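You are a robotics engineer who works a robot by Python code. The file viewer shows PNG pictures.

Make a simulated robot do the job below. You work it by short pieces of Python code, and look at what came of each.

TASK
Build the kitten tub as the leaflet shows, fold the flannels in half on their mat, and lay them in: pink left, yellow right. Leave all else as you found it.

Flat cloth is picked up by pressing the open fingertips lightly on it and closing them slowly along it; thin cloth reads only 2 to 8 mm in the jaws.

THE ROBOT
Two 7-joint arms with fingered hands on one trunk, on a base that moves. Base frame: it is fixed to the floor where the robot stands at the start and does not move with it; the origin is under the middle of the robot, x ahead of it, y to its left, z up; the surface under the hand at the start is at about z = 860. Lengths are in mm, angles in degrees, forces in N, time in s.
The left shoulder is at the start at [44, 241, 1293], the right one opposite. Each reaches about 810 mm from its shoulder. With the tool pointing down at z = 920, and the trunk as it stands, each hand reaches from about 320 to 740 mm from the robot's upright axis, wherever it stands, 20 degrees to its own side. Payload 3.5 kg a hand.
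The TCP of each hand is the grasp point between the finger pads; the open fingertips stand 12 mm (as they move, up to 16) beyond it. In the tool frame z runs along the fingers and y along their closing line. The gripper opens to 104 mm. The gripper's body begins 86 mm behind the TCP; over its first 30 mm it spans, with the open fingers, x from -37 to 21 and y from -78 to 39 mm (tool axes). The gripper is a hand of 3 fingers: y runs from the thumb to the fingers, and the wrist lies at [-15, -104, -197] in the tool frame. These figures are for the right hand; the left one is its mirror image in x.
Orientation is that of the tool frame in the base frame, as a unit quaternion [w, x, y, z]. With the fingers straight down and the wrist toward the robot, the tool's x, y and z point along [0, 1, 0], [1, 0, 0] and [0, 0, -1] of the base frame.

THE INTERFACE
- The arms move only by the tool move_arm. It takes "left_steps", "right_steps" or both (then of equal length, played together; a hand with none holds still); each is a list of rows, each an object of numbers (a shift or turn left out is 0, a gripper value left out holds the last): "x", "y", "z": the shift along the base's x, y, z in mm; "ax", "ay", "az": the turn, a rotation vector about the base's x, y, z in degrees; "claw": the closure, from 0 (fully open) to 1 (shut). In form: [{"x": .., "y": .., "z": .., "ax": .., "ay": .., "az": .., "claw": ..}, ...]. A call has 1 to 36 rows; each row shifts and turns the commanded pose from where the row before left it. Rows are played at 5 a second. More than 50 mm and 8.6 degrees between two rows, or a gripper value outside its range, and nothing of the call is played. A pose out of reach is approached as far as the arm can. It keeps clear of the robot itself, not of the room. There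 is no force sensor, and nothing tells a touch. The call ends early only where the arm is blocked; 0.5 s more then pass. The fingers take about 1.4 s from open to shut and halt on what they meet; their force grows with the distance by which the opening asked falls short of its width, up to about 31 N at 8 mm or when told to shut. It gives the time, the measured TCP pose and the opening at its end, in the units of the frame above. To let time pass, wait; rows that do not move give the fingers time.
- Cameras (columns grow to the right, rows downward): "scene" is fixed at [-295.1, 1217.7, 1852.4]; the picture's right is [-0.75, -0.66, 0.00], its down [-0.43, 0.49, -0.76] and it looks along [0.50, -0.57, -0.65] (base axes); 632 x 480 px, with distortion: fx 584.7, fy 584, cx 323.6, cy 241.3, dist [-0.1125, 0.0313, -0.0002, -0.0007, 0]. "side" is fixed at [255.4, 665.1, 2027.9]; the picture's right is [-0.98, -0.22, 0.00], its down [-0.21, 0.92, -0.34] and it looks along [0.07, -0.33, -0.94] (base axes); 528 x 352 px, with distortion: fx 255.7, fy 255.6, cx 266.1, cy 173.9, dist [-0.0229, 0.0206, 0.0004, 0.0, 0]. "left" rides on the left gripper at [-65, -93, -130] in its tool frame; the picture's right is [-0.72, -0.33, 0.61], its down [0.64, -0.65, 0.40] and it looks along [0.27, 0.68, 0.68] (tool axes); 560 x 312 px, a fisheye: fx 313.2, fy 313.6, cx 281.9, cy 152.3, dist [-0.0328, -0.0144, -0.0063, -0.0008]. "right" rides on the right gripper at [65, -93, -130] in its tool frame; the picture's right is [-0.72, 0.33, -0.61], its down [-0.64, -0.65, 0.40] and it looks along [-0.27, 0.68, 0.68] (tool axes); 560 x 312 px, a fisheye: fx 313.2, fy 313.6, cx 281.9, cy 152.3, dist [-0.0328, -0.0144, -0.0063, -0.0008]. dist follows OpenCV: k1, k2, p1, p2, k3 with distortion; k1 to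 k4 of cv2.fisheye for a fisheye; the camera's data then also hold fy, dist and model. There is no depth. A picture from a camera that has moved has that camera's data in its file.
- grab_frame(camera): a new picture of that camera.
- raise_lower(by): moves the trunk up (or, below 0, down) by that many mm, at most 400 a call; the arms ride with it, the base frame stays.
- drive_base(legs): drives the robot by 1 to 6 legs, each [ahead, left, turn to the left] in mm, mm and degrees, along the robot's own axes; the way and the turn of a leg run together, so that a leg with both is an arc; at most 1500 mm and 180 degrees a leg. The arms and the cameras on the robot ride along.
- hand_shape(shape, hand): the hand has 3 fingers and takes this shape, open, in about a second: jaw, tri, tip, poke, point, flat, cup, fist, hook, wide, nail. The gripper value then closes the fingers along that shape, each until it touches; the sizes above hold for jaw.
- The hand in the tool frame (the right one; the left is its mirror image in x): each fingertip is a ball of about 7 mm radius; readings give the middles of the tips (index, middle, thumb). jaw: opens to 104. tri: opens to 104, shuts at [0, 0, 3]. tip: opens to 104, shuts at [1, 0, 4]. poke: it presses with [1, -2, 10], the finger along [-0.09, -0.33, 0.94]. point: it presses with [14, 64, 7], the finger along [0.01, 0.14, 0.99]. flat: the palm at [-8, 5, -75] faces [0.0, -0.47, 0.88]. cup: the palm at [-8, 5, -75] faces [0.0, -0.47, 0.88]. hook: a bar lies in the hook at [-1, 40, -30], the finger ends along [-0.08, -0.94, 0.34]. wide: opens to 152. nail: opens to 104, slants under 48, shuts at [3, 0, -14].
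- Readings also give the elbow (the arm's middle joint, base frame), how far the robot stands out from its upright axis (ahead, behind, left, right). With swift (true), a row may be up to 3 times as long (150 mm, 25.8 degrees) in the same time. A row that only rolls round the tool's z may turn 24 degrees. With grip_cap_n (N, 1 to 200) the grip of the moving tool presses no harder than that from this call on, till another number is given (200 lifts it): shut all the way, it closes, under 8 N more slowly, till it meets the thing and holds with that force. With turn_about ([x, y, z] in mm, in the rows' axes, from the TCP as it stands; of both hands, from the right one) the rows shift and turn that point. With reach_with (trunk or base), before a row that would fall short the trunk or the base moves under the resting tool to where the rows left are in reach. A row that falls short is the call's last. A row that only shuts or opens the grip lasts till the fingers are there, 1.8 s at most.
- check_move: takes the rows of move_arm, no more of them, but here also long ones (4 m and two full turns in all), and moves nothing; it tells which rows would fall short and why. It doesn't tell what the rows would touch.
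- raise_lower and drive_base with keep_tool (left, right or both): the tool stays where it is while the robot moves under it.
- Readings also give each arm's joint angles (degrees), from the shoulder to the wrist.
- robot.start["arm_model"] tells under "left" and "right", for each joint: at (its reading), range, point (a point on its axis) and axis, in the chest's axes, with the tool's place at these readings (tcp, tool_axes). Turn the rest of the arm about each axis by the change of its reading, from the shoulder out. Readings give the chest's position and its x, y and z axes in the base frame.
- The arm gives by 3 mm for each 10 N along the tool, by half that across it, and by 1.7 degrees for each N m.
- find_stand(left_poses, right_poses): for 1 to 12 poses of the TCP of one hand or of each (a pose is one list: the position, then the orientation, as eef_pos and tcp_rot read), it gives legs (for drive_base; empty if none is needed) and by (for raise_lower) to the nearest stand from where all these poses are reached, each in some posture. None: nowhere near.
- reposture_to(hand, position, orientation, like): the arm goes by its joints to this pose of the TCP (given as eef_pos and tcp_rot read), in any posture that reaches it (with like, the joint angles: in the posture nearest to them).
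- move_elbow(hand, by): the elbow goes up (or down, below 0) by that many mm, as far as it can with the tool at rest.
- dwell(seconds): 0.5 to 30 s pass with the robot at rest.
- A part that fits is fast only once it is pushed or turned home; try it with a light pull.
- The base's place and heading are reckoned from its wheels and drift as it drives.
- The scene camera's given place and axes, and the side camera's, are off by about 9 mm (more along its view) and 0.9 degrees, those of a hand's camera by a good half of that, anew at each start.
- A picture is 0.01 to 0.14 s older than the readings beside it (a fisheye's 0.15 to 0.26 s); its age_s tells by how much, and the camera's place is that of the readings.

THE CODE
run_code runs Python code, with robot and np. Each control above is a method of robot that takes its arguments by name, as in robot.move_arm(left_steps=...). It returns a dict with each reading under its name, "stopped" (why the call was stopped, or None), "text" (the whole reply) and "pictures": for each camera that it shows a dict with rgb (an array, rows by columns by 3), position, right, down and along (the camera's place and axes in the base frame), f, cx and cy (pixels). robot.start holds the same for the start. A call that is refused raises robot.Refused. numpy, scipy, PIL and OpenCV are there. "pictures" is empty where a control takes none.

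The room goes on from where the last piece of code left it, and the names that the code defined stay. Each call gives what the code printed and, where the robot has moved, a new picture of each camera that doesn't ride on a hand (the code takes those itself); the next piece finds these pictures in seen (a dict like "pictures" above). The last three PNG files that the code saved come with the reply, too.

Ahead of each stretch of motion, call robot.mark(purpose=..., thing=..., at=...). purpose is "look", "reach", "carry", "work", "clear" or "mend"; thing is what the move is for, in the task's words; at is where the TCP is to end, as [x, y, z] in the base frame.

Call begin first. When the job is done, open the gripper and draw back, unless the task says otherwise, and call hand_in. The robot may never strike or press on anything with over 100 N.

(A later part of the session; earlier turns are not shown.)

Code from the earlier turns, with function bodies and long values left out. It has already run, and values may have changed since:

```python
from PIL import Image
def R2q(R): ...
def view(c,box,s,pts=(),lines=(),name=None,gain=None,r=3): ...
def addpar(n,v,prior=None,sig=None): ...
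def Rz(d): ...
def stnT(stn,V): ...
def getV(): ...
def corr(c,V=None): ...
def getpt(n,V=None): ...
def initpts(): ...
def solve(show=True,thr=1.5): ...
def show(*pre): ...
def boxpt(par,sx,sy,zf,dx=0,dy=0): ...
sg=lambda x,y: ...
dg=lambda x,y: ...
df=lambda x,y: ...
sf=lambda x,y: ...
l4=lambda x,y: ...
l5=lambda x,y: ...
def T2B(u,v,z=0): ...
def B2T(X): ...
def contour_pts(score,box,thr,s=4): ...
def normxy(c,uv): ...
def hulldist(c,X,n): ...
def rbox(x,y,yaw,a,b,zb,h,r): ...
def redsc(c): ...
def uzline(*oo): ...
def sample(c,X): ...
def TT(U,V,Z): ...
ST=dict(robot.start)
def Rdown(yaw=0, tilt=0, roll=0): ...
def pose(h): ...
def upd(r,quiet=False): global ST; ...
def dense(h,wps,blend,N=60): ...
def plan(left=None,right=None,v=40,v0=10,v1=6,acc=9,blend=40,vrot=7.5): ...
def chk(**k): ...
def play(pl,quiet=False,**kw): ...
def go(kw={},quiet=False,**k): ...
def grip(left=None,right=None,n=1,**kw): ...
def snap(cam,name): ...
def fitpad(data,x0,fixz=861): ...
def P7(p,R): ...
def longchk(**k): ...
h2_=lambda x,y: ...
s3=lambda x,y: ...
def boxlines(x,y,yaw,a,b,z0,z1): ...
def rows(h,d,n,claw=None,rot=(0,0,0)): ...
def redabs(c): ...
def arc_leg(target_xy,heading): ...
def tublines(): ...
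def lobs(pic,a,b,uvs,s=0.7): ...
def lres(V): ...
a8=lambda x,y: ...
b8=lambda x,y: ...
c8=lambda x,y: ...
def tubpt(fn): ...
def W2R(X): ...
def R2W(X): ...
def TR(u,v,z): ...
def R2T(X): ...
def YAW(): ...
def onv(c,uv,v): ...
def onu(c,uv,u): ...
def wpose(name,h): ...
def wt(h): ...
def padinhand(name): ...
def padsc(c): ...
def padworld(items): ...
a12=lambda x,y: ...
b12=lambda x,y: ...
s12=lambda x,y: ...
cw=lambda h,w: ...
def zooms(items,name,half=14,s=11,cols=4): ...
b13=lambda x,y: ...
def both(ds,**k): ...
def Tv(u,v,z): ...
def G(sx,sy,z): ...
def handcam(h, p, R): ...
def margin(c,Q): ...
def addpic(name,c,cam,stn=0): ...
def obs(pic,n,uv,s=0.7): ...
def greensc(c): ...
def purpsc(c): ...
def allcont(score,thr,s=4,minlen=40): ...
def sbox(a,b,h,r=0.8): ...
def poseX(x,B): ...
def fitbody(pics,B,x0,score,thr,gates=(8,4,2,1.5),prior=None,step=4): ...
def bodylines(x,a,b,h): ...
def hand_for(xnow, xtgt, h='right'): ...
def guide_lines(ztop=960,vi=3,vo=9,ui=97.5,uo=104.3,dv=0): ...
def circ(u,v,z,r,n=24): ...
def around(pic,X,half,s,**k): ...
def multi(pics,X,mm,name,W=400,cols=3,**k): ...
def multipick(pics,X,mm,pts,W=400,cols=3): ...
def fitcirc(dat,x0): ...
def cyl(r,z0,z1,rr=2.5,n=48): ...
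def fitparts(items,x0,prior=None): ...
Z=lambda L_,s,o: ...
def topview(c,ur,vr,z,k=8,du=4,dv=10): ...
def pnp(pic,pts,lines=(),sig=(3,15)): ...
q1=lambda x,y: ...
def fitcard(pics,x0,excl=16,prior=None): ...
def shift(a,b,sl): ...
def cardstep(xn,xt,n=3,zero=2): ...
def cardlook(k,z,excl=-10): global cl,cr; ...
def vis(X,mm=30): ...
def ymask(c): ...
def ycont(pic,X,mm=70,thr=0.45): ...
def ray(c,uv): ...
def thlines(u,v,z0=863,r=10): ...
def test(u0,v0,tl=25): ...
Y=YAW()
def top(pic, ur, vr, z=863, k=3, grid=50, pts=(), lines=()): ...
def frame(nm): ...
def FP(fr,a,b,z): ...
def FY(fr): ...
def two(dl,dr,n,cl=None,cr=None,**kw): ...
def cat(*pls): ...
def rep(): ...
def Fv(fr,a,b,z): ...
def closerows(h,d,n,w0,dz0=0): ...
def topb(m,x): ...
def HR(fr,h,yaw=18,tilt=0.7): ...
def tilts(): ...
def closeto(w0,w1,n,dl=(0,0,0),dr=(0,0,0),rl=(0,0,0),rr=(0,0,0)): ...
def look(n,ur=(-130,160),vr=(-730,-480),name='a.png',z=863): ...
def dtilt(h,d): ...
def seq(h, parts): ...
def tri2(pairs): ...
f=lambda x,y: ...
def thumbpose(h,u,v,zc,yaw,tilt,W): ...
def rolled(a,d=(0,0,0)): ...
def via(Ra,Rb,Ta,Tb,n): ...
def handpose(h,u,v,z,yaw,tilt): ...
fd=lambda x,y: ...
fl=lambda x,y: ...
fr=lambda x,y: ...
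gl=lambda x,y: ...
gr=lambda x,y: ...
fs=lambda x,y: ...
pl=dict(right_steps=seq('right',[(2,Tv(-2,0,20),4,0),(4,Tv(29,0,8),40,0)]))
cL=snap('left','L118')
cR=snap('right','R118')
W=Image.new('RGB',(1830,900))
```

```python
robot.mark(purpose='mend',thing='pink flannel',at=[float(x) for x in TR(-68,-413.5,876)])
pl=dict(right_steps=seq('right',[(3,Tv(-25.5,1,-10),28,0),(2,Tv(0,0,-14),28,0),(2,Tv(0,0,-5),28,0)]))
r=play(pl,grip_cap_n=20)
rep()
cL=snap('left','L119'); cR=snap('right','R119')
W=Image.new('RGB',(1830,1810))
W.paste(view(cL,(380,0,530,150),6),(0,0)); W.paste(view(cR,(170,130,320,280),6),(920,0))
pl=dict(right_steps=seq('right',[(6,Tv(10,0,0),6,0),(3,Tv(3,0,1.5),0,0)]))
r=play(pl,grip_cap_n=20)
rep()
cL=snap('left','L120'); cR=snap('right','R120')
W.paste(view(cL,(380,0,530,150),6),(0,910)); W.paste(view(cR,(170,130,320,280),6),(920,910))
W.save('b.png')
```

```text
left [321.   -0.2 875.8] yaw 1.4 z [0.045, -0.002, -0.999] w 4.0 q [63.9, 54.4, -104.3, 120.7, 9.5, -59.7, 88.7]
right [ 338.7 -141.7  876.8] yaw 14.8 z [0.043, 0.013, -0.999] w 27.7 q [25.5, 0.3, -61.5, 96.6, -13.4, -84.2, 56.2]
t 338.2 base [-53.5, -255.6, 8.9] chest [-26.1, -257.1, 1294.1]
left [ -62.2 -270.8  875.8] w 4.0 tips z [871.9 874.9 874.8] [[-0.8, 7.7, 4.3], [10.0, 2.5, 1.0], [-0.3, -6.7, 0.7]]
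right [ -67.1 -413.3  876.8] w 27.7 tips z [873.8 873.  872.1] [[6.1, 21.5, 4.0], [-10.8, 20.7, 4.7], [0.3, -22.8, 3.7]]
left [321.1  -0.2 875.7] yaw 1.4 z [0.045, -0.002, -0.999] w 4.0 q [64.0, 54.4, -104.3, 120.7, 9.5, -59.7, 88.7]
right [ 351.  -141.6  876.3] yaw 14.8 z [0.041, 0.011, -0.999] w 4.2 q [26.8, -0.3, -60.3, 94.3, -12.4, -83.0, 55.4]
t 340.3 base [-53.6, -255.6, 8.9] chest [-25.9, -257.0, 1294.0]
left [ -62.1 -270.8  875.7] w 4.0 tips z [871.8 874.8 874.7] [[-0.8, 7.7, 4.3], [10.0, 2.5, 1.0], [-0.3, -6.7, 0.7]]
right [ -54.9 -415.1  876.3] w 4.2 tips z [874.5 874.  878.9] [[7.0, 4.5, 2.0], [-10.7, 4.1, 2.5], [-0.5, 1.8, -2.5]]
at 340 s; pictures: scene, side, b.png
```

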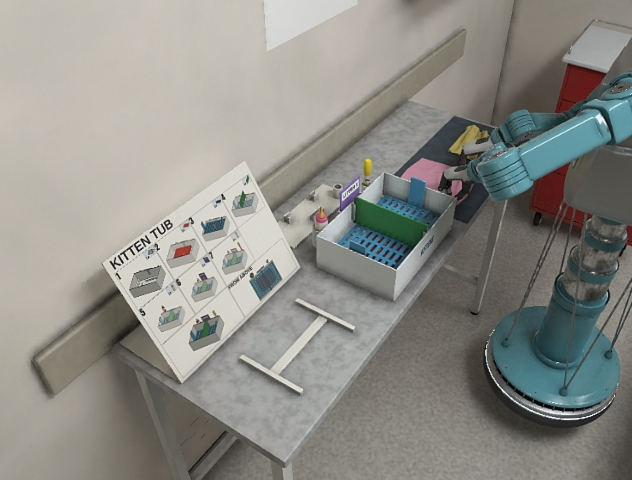

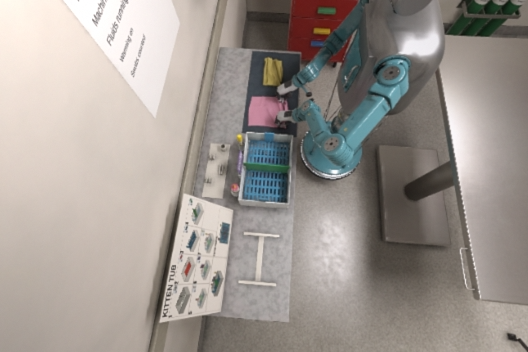

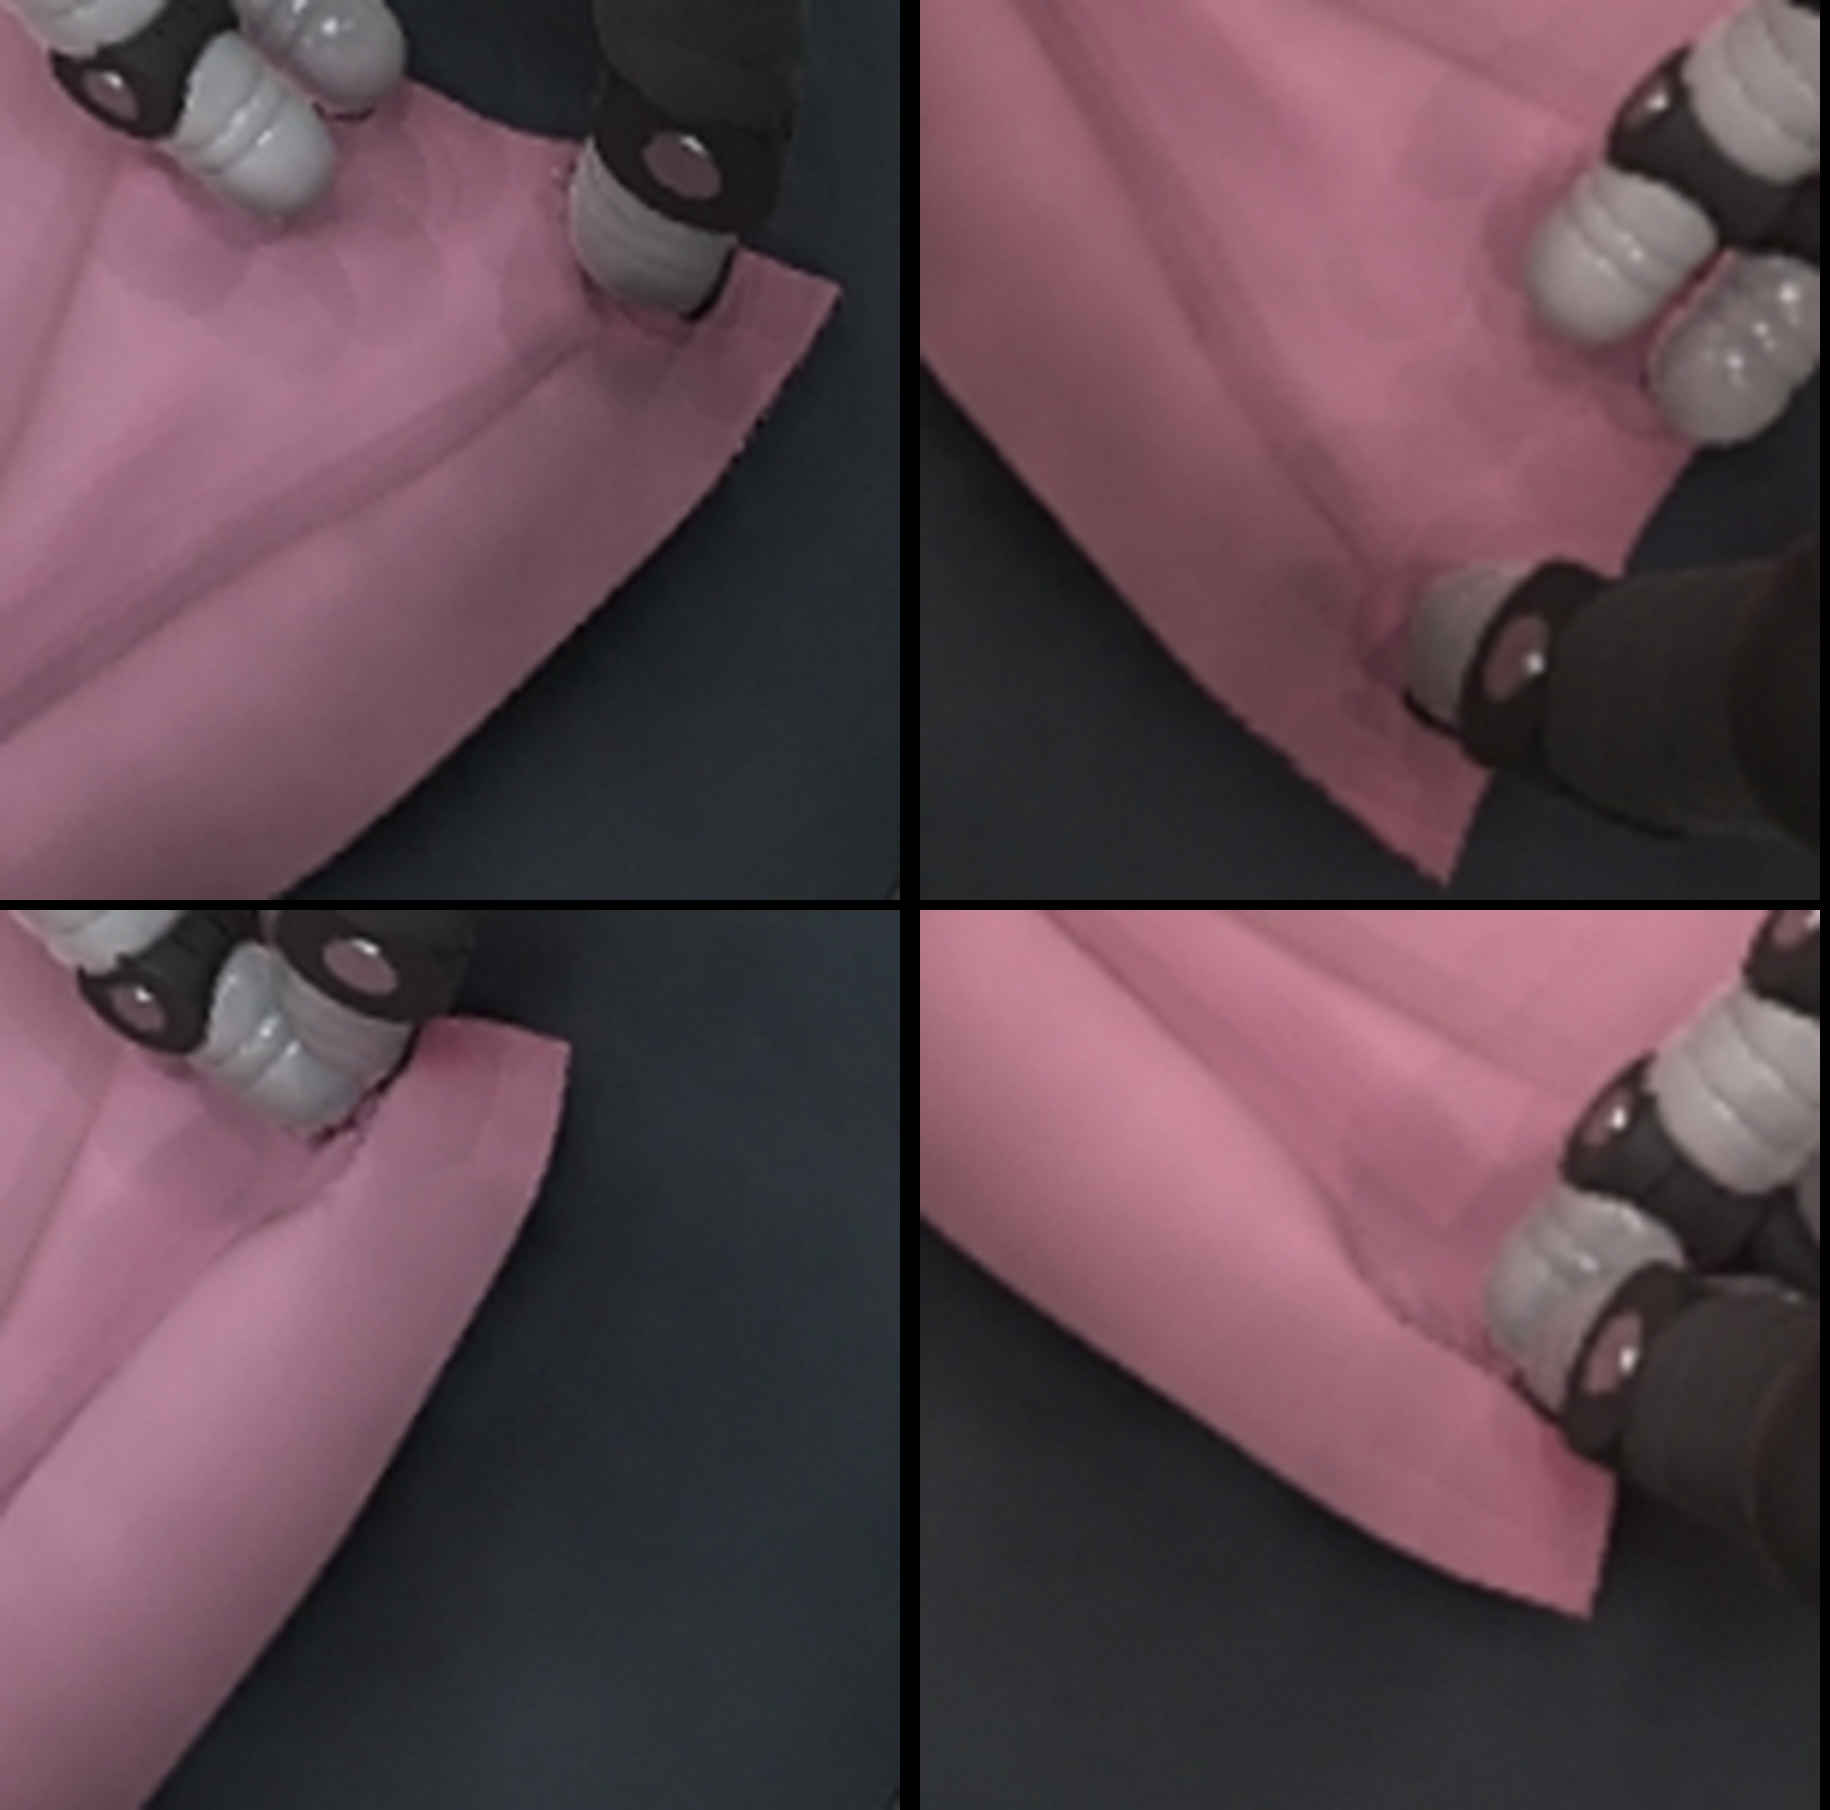

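```python
robot.mark(purpose='mend',thing='pink flannel',at=[float(x) for x in TR(-50,-414,876)])
pl=dict(right_steps=seq('right',[(2,Tv(0,0,20),4,0),(5,Tv(5,1.5,4),62,0)]))
r=play(pl)
rep()
look(121,ur=(-150,140),vr=(-470,-220))
cL=snap('left','L121'); cR=snap('right','R121')
W=Image.new('RGB',(1830,1000))
W.paste(view(cL,(350,0,530,180),5),(0,0)); W.paste(view(cR,(140,120,320,312),5),(920,0))
W.save('b.png')
```

```text
left [321.1  -0.2 875.7] yaw 1.4 z [0.045, -0.002, -0.999] w 4.0 q [64.0, 54.4, -104.3, 120.7, 9.5, -59.7, 88.7]
right [ 356.7 -139.   900.4] yaw 14.8 z [0.043, 0.013, -0.999] w 57.3 q [28.3, -1.4, -59.1, 96.6, -11.3, -86.6, 53.5]
t 342.4 base [-53.6, -255.6, 8.9] chest [-25.9, -257.0, 1294.0]
left [ -62.1 -270.8  875.7] w 4.0 tips z [871.8 874.8 874.7] [[-0.8, 7.7, 4.3], [10.0, 2.5, 1.0], [-0.3, -6.7, 0.7]]
right [ -48.9 -413.5  900.4] w 57.3 tips z [897.7 897.9 895.7] [[5.8, 37.6, 4.4], [-10.7, 36.7, 4.1], [0.0, -38.4, 3.0]]
at 342 s; pictures: scene, side, a.png, b.png
```

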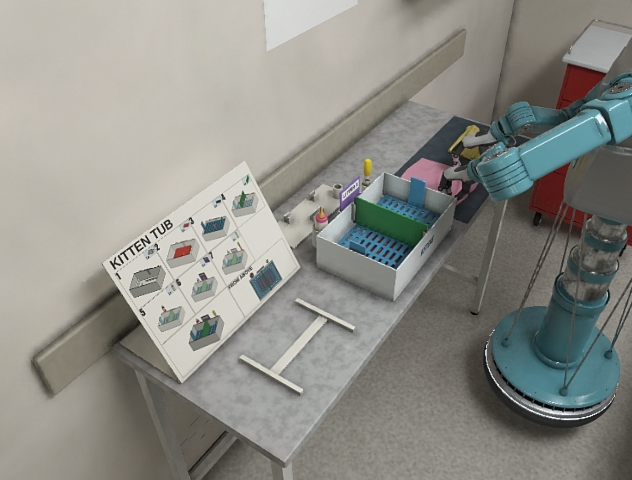

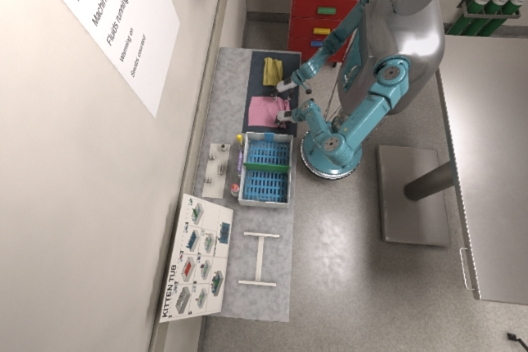

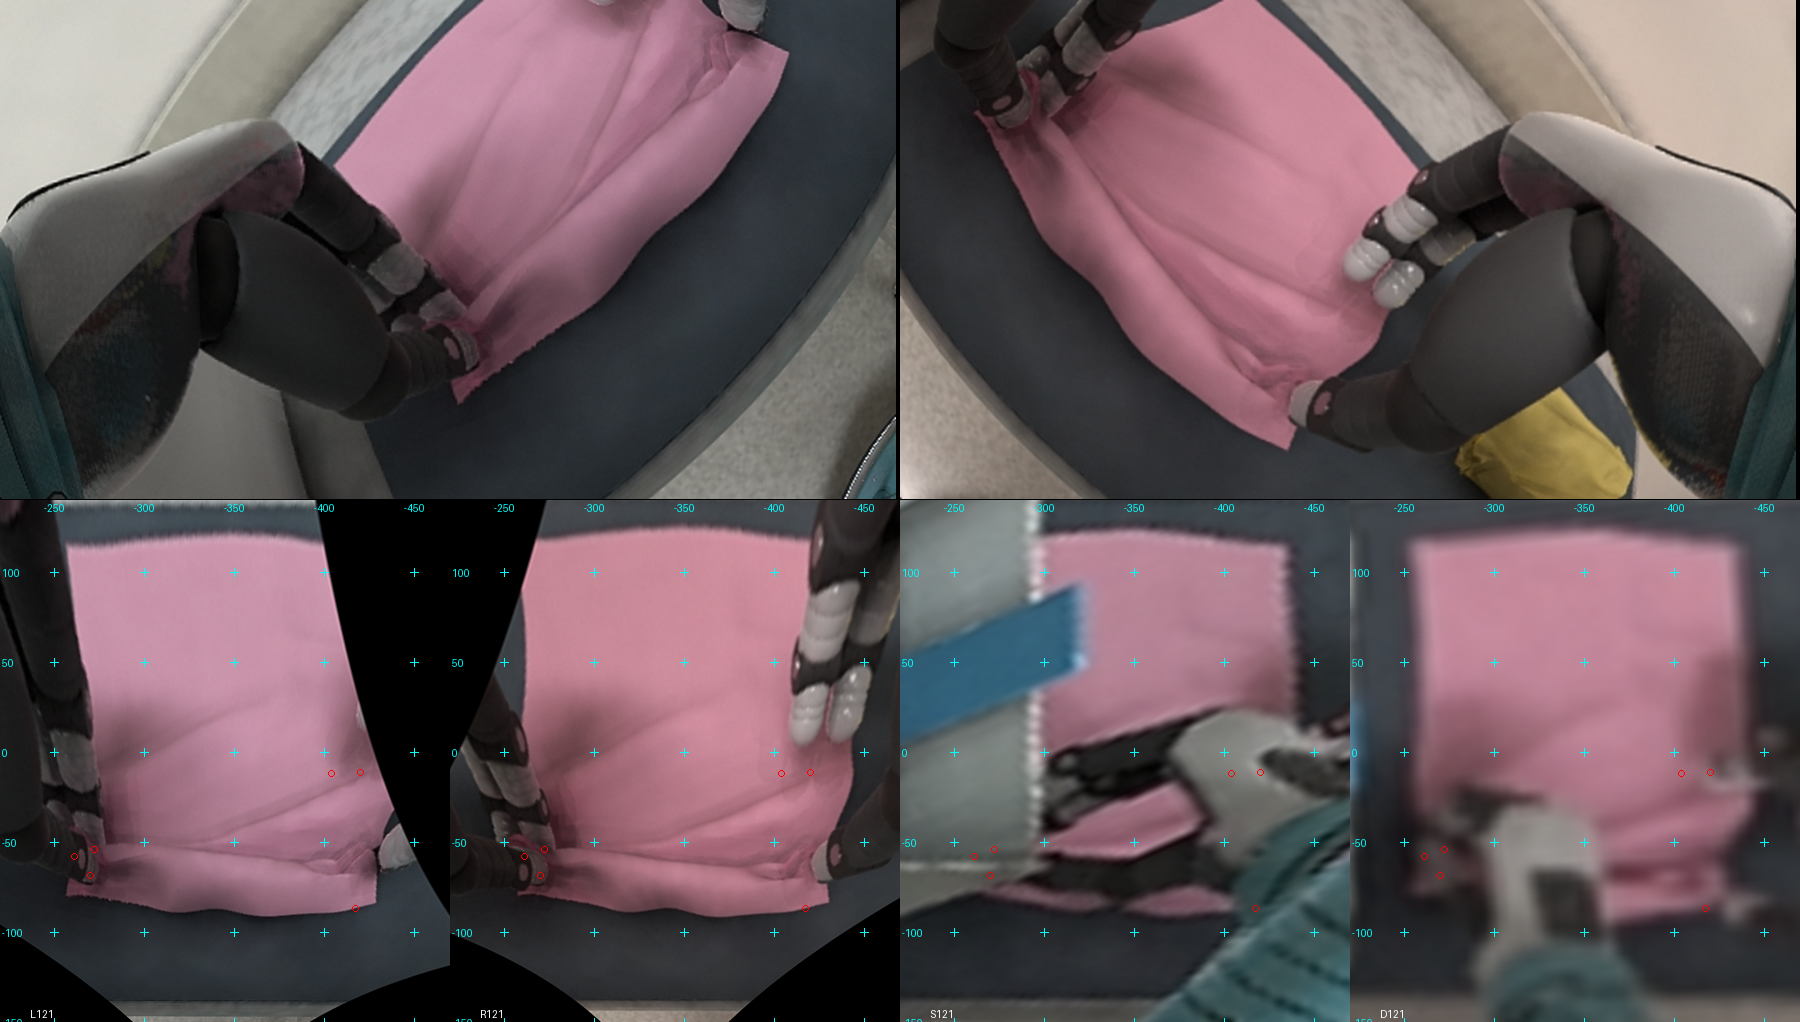

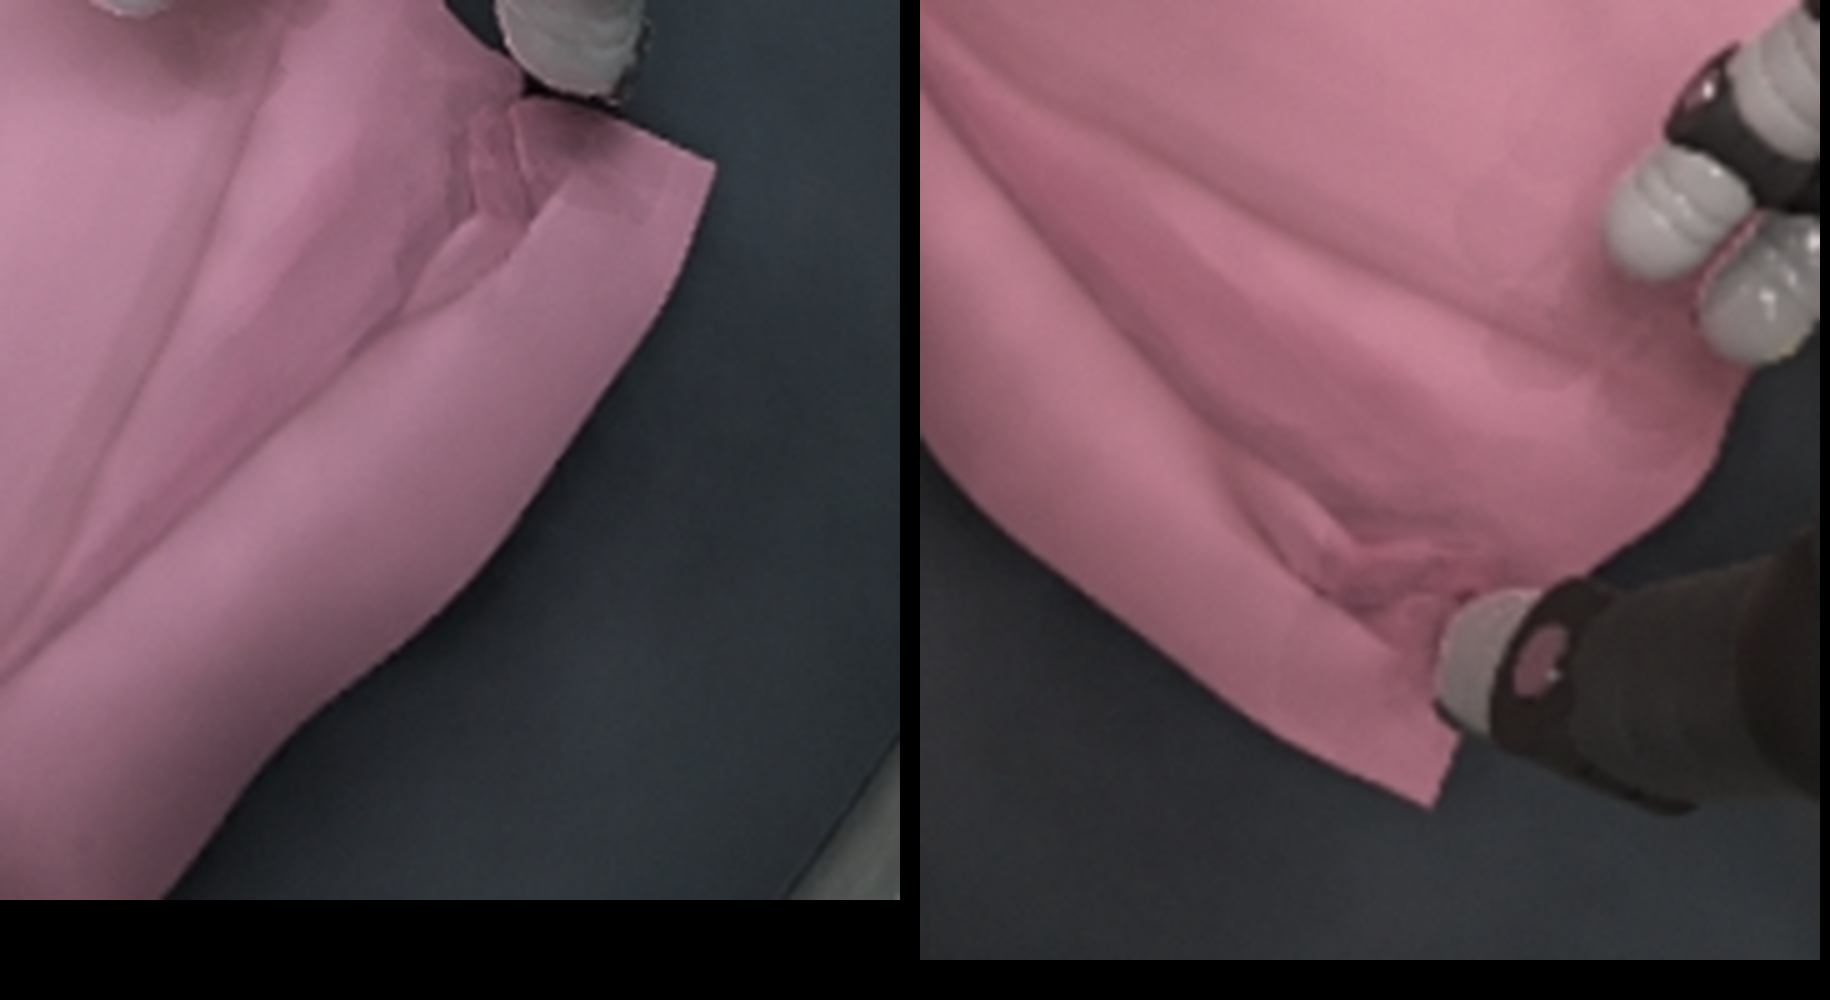

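```python
robot.mark(purpose='mend',thing='pink flannel',at=[float(x) for x in TR(-75,-414,876)])
pl=dict(right_steps=seq('right',[(4,Tv(-8,0.5,-13),24,-1),(2,Tv(0,0,-12.5),24,0),(8,Tv(-18,-2,0),60,0)]))
r=play(pl,grip_cap_n=20)
rep()
cL=snap('left','L122'); cR=snap('right','R122')
W=Image.new('RGB',(1830,1000))
W.paste(view(cL,(370,0,550,180),5),(0,0)); W.paste(view(cR,(140,120,320,312),5),(920,0))
W.save('b.png')
```

```text
left [321.   -0.2 875.8] yaw 1.4 z [0.045, -0.002, -0.999] w 4.0 q [64.0, 54.4, -104.3, 120.8, 9.5, -59.7, 88.7]
right [ 329.2 -142.3  875.8] yaw 14.7 z [0.02, 0.01, -1.0] w 54.7 q [24.9, 0.1, -61.7, 97.5, -13.1, -85.7, 56.2]
t 345.8 base [-53.6, -255.6, 8.9] chest [-26.1, -257.1, 1294.0]
left [ -62.2 -270.8  875.8] w 4.0 tips z [871.9 874.9 874.8] [[-0.8, 7.7, 4.3], [10.0, 2.5, 1.0], [-0.3, -6.7, 0.7]]
right [ -76.6 -412.4  875.8] w 54.7 tips z [872.7 873.2 872.3] [[6.3, 28.2, 3.7], [-10.4, 32.4, 3.3], [-0.6, -36.1, 2.7]]
at 346 s; pictures: scene, side, b.png
```

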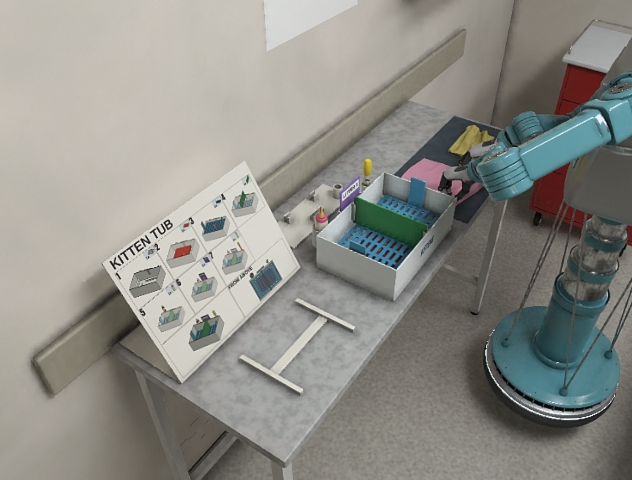

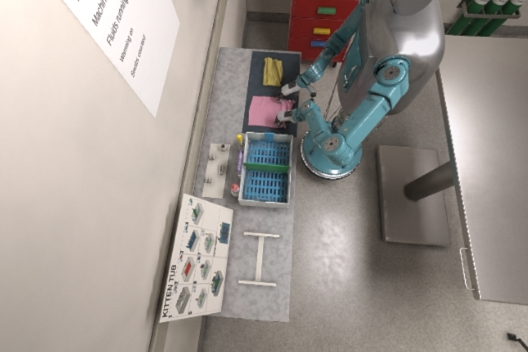

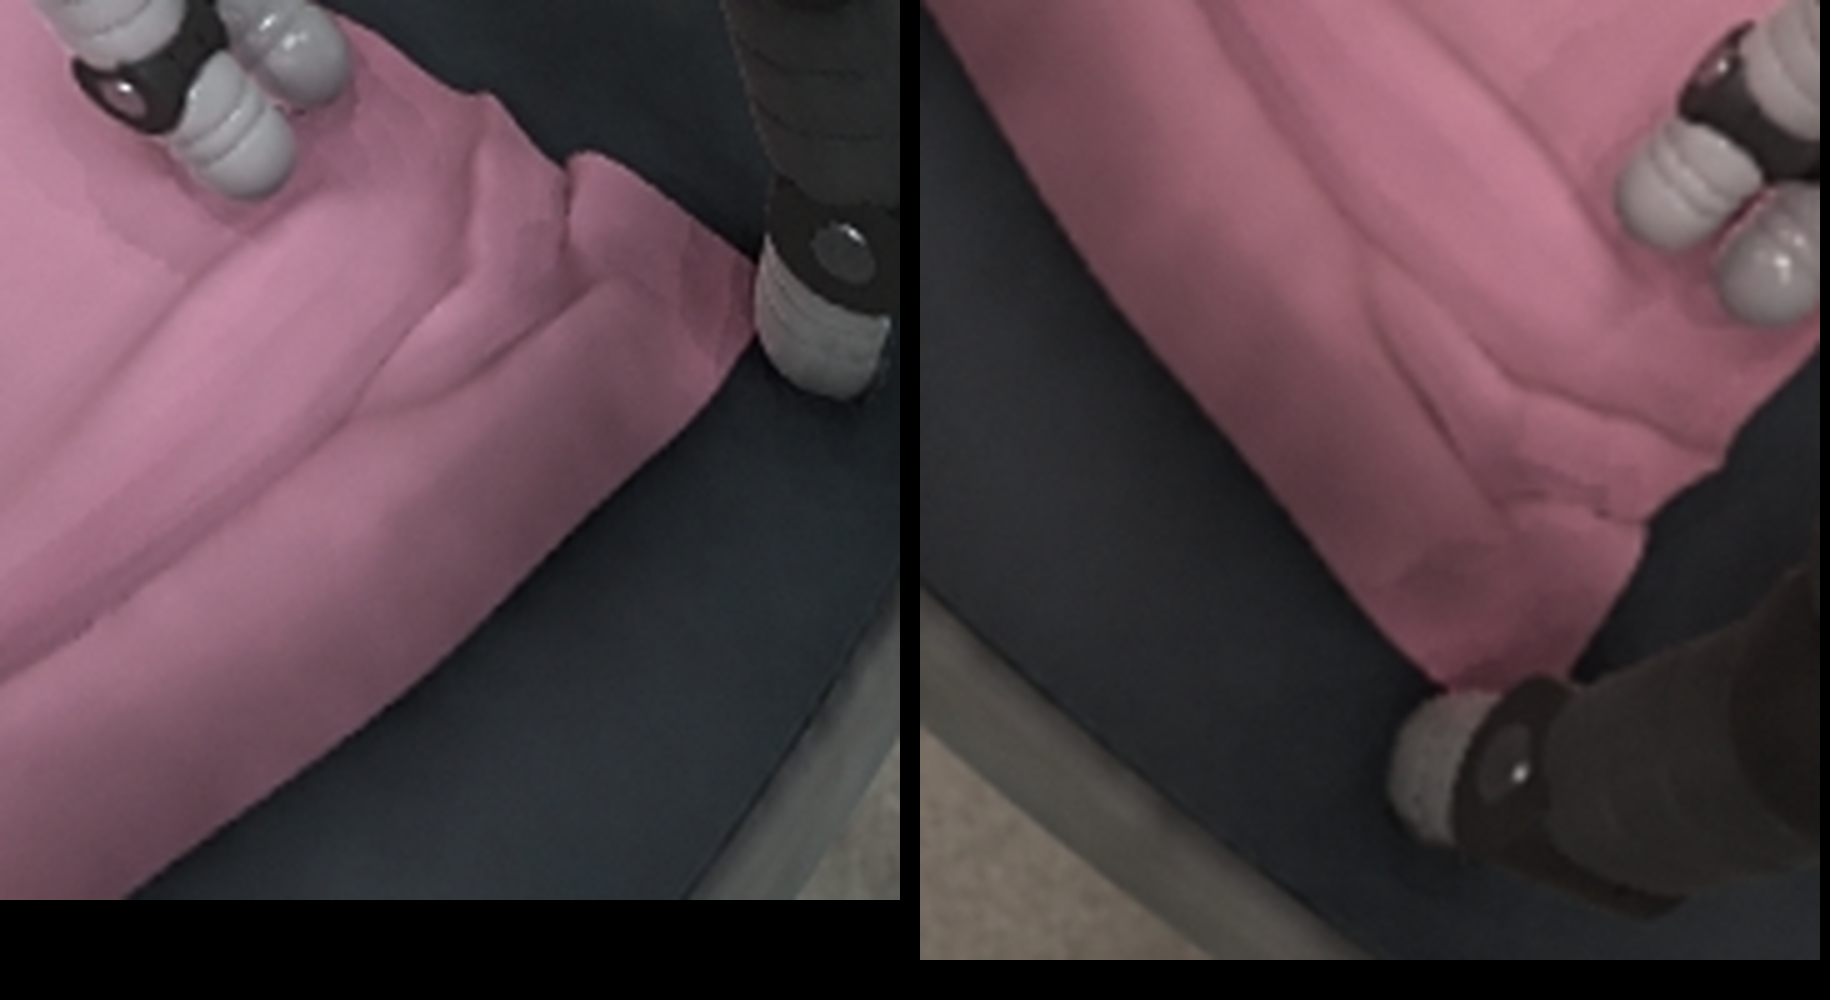

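```python
pl=dict(right_steps=seq('right',[(7,Tv(13,0,0),26,0)]))
r=play(pl,grip_cap_n=20)
rep()
cL=snap('left','L123'); cR=snap('right','R123')
W=Image.new('RGB',(1830,1000))
W.paste(view(cL,(370,0,550,180),5),(0,0)); W.paste(view(cR,(140,120,320,312),5),(920,0))
W.save('b.png')
```

```text
left [321.1  -0.1 875.7] yaw 1.4 z [0.045, -0.002, -0.999] w 4.0 q [64.0, 54.4, -104.3, 120.8, 9.5, -59.7, 88.7]
right [ 342.3 -140.3  875.2] yaw 14.7 z [0.022, 0.009, -1.0] w 17.2 q [26.3, -0.5, -60.6, 95.0, -12.0, -84.2, 55.4]
t 347.8 base [-53.5, -255.6, 8.9] chest [-25.9, -257.0, 1293.9]
left [ -62.1 -270.7  875.7] w 4.0 tips z [871.8 874.8 874.7] [[-0.8, 7.7, 4.3], [10.0, 2.5, 1.0], [-0.3, -6.7, 0.7]]
right [ -63.3 -412.5  875.2] w 17.2 tips z [872.4 872.8 874.5] [[4.9, 12.1, 3.1], [-10.9, 15.6, 2.7], [0.1, -9.8, 0.5]]
at 348 s; pictures: scene, side, b.png
```

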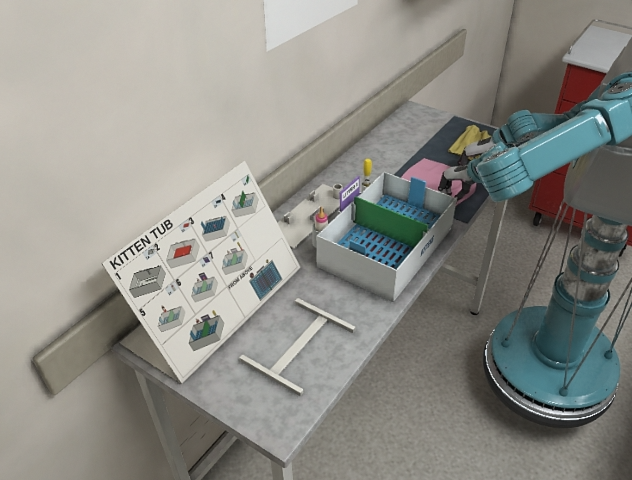

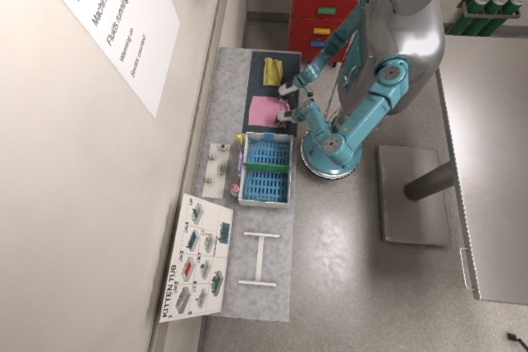

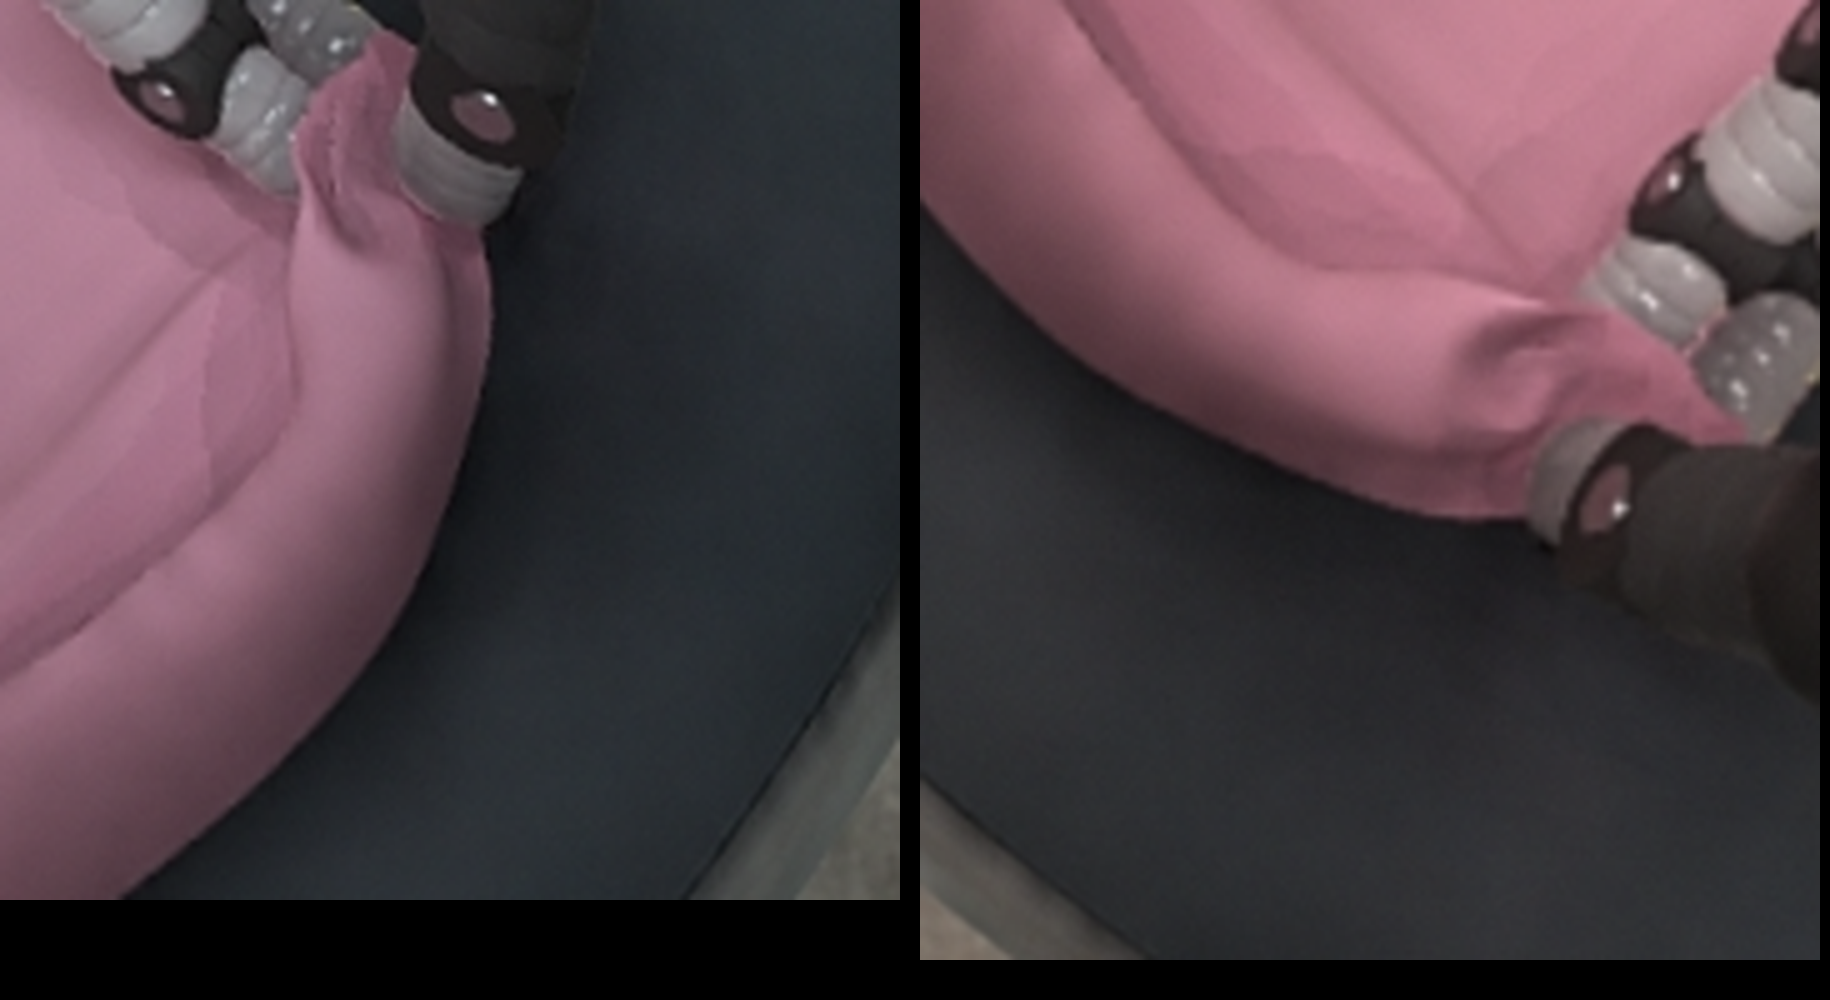

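```python
pl=dict(right_steps=seq('right',[(4,Tv(4,0,2),0,0)]))
r=play(pl,grip_cap_n=15)
rep()
robot.mark(purpose='work',thing='pink flannel',at=[float(x) for x in TR(-50,-271,1095)])
RL=Rdown(Y-8,2.5); RR=Rdown(Y+6,2.5)
pl=plan(left=[(TR(-60,-271,900),RL,1),(TR(-25,-271,985),RL,1),(TR(-52,-271,1090),RL,1)],right=[(TR(-59,-413.5,900),RR,1),(TR(-25,-415,985),RR,1),(TR(-52,-415,1090),RR,1)],v=18,v0=5,v1=5,acc=3,blend=40)
c=robot.check_move(**pl); print(c['text'][:100])
if c['text'].startswith('every row') and ST['right_width']>0.5:
    r=play(pl)
    rep()
    look(124,ur=(-150,140),vr=(-470,-220))
```

```text
left [321.1  -0.1 875.7] yaw 1.4 z [0.045, -0.002, -0.999] w 4.0 q [64.0, 54.4, -104.3, 120.8, 9.5, -59.7, 88.7]
right [ 348.3 -138.9  876.9] yaw 14.7 z [0.022, 0.009, -1.0] w 0.0 q [26.8, -0.7, -60.1, 94.5, -11.6, -84.0, 55.1]
t 349.3 base [-53.5, -255.6, 8.9] chest [-25.9, -257.0, 1293.9]
left [ -62.1 -270.7  875.7] w 4.0 tips z [871.8 874.8 874.7] [[-0.8, 7.7, 4.3], [10.0, 2.5, 1.0], [-0.3, -6.7, 0.7]]
right [ -57.2 -412.   876.9] w 0.0 tips z [872.2 871.8 873.1] [[6.2, 8.3, 4.9], [-11.5, 6.4, 5.2], [0.1, -7.7, 3.6]]
every row is in reach
left fingertips at the last pose, as now bent (base frame): [[339.0, -2.0, 108
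at 350 s; pictures: scene, side
```

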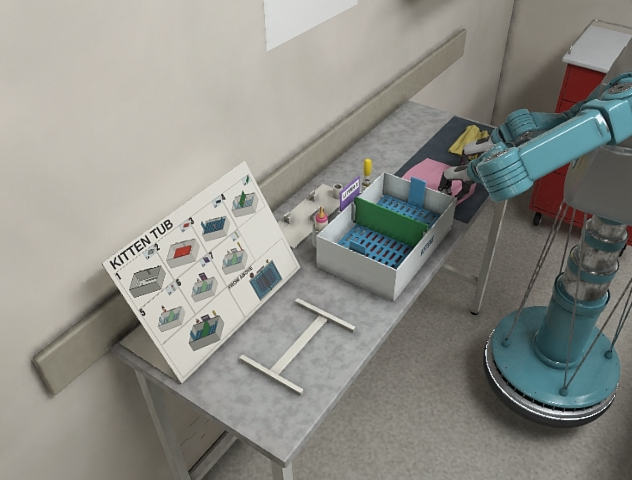

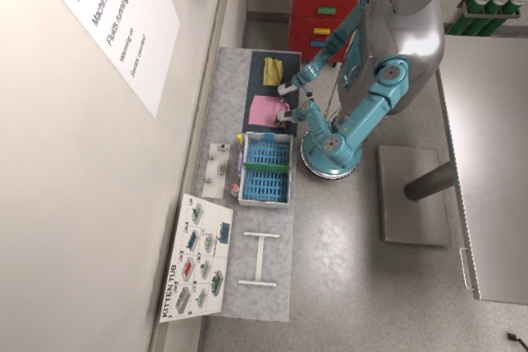

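```python
cL=snap('left','L124'); cR=snap('right','R124')
W=Image.new('RGB',(1830,1000))
W.paste(view(cL,(370,0,550,180),5),(0,0)); W.paste(view(cR,(140,120,320,312),5),(920,0))
W.save('b.png')
```

```text
at 350 s; pictures: b.png
```

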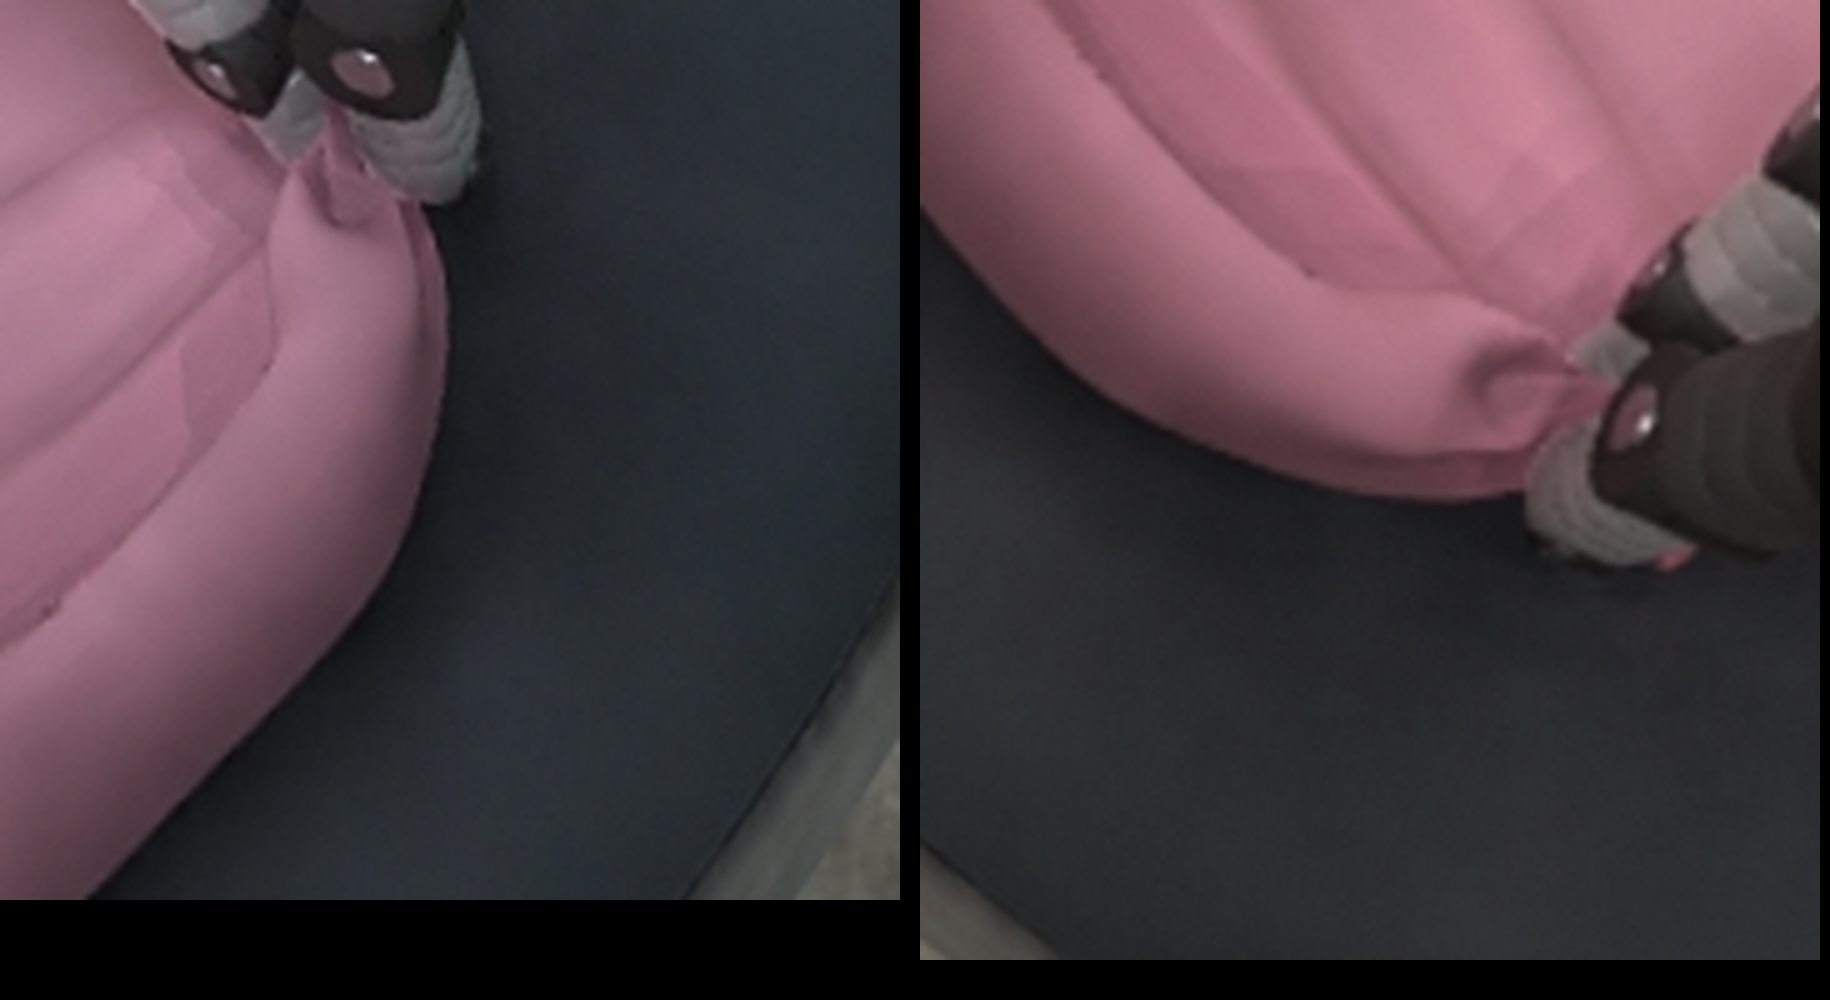

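```python
pl=plan(left=[(TR(-61,-271,895),RL,1),(TR(-52,-271,918),RL,1)],right=[(TR(-57,-413,895),RR,1),(TR(-52,-414.5,918),RR,1)],v=11,v0=4,v1=6,acc=3,blend=10)
r=play(pl)
rep()
look(125,ur=(-150,140),vr=(-470,-220))
```

```text
left [330.7   0.8 917.3] yaw 1.1 z [0.042, 0.0, -0.999] w 4.0 q [69.1, 56.3, -101.7, 124.9, 17.6, -62.3, 83.7]
right [ 352.  -141.8  919.1] yaw 15.4 z [0.047, 0.009, -0.999] w 0.0 q [28.8, -1.1, -58.6, 100.4, -10.9, -90.0, 51.8]
t 351.7 base [-53.5, -255.6, 8.9] chest [-25.8, -257.0, 1293.9]
left [ -52.4 -271.3  917.3] w 4.0 tips z [913.3 916.4 916.3] [[-0.8, 7.7, 4.3], [10.0, 2.5, 1.0], [-0.3, -6.7, 0.7]]
right [ -54.  -415.5  919.1] w 0.0 tips z [915.  915.3 913. ] [[2.2, 6.7, 4.4], [-10.5, 2.3, 4.0], [-0.7, -6.3, 5.8]]
at 352 s; pictures: scene, side, a.png
```

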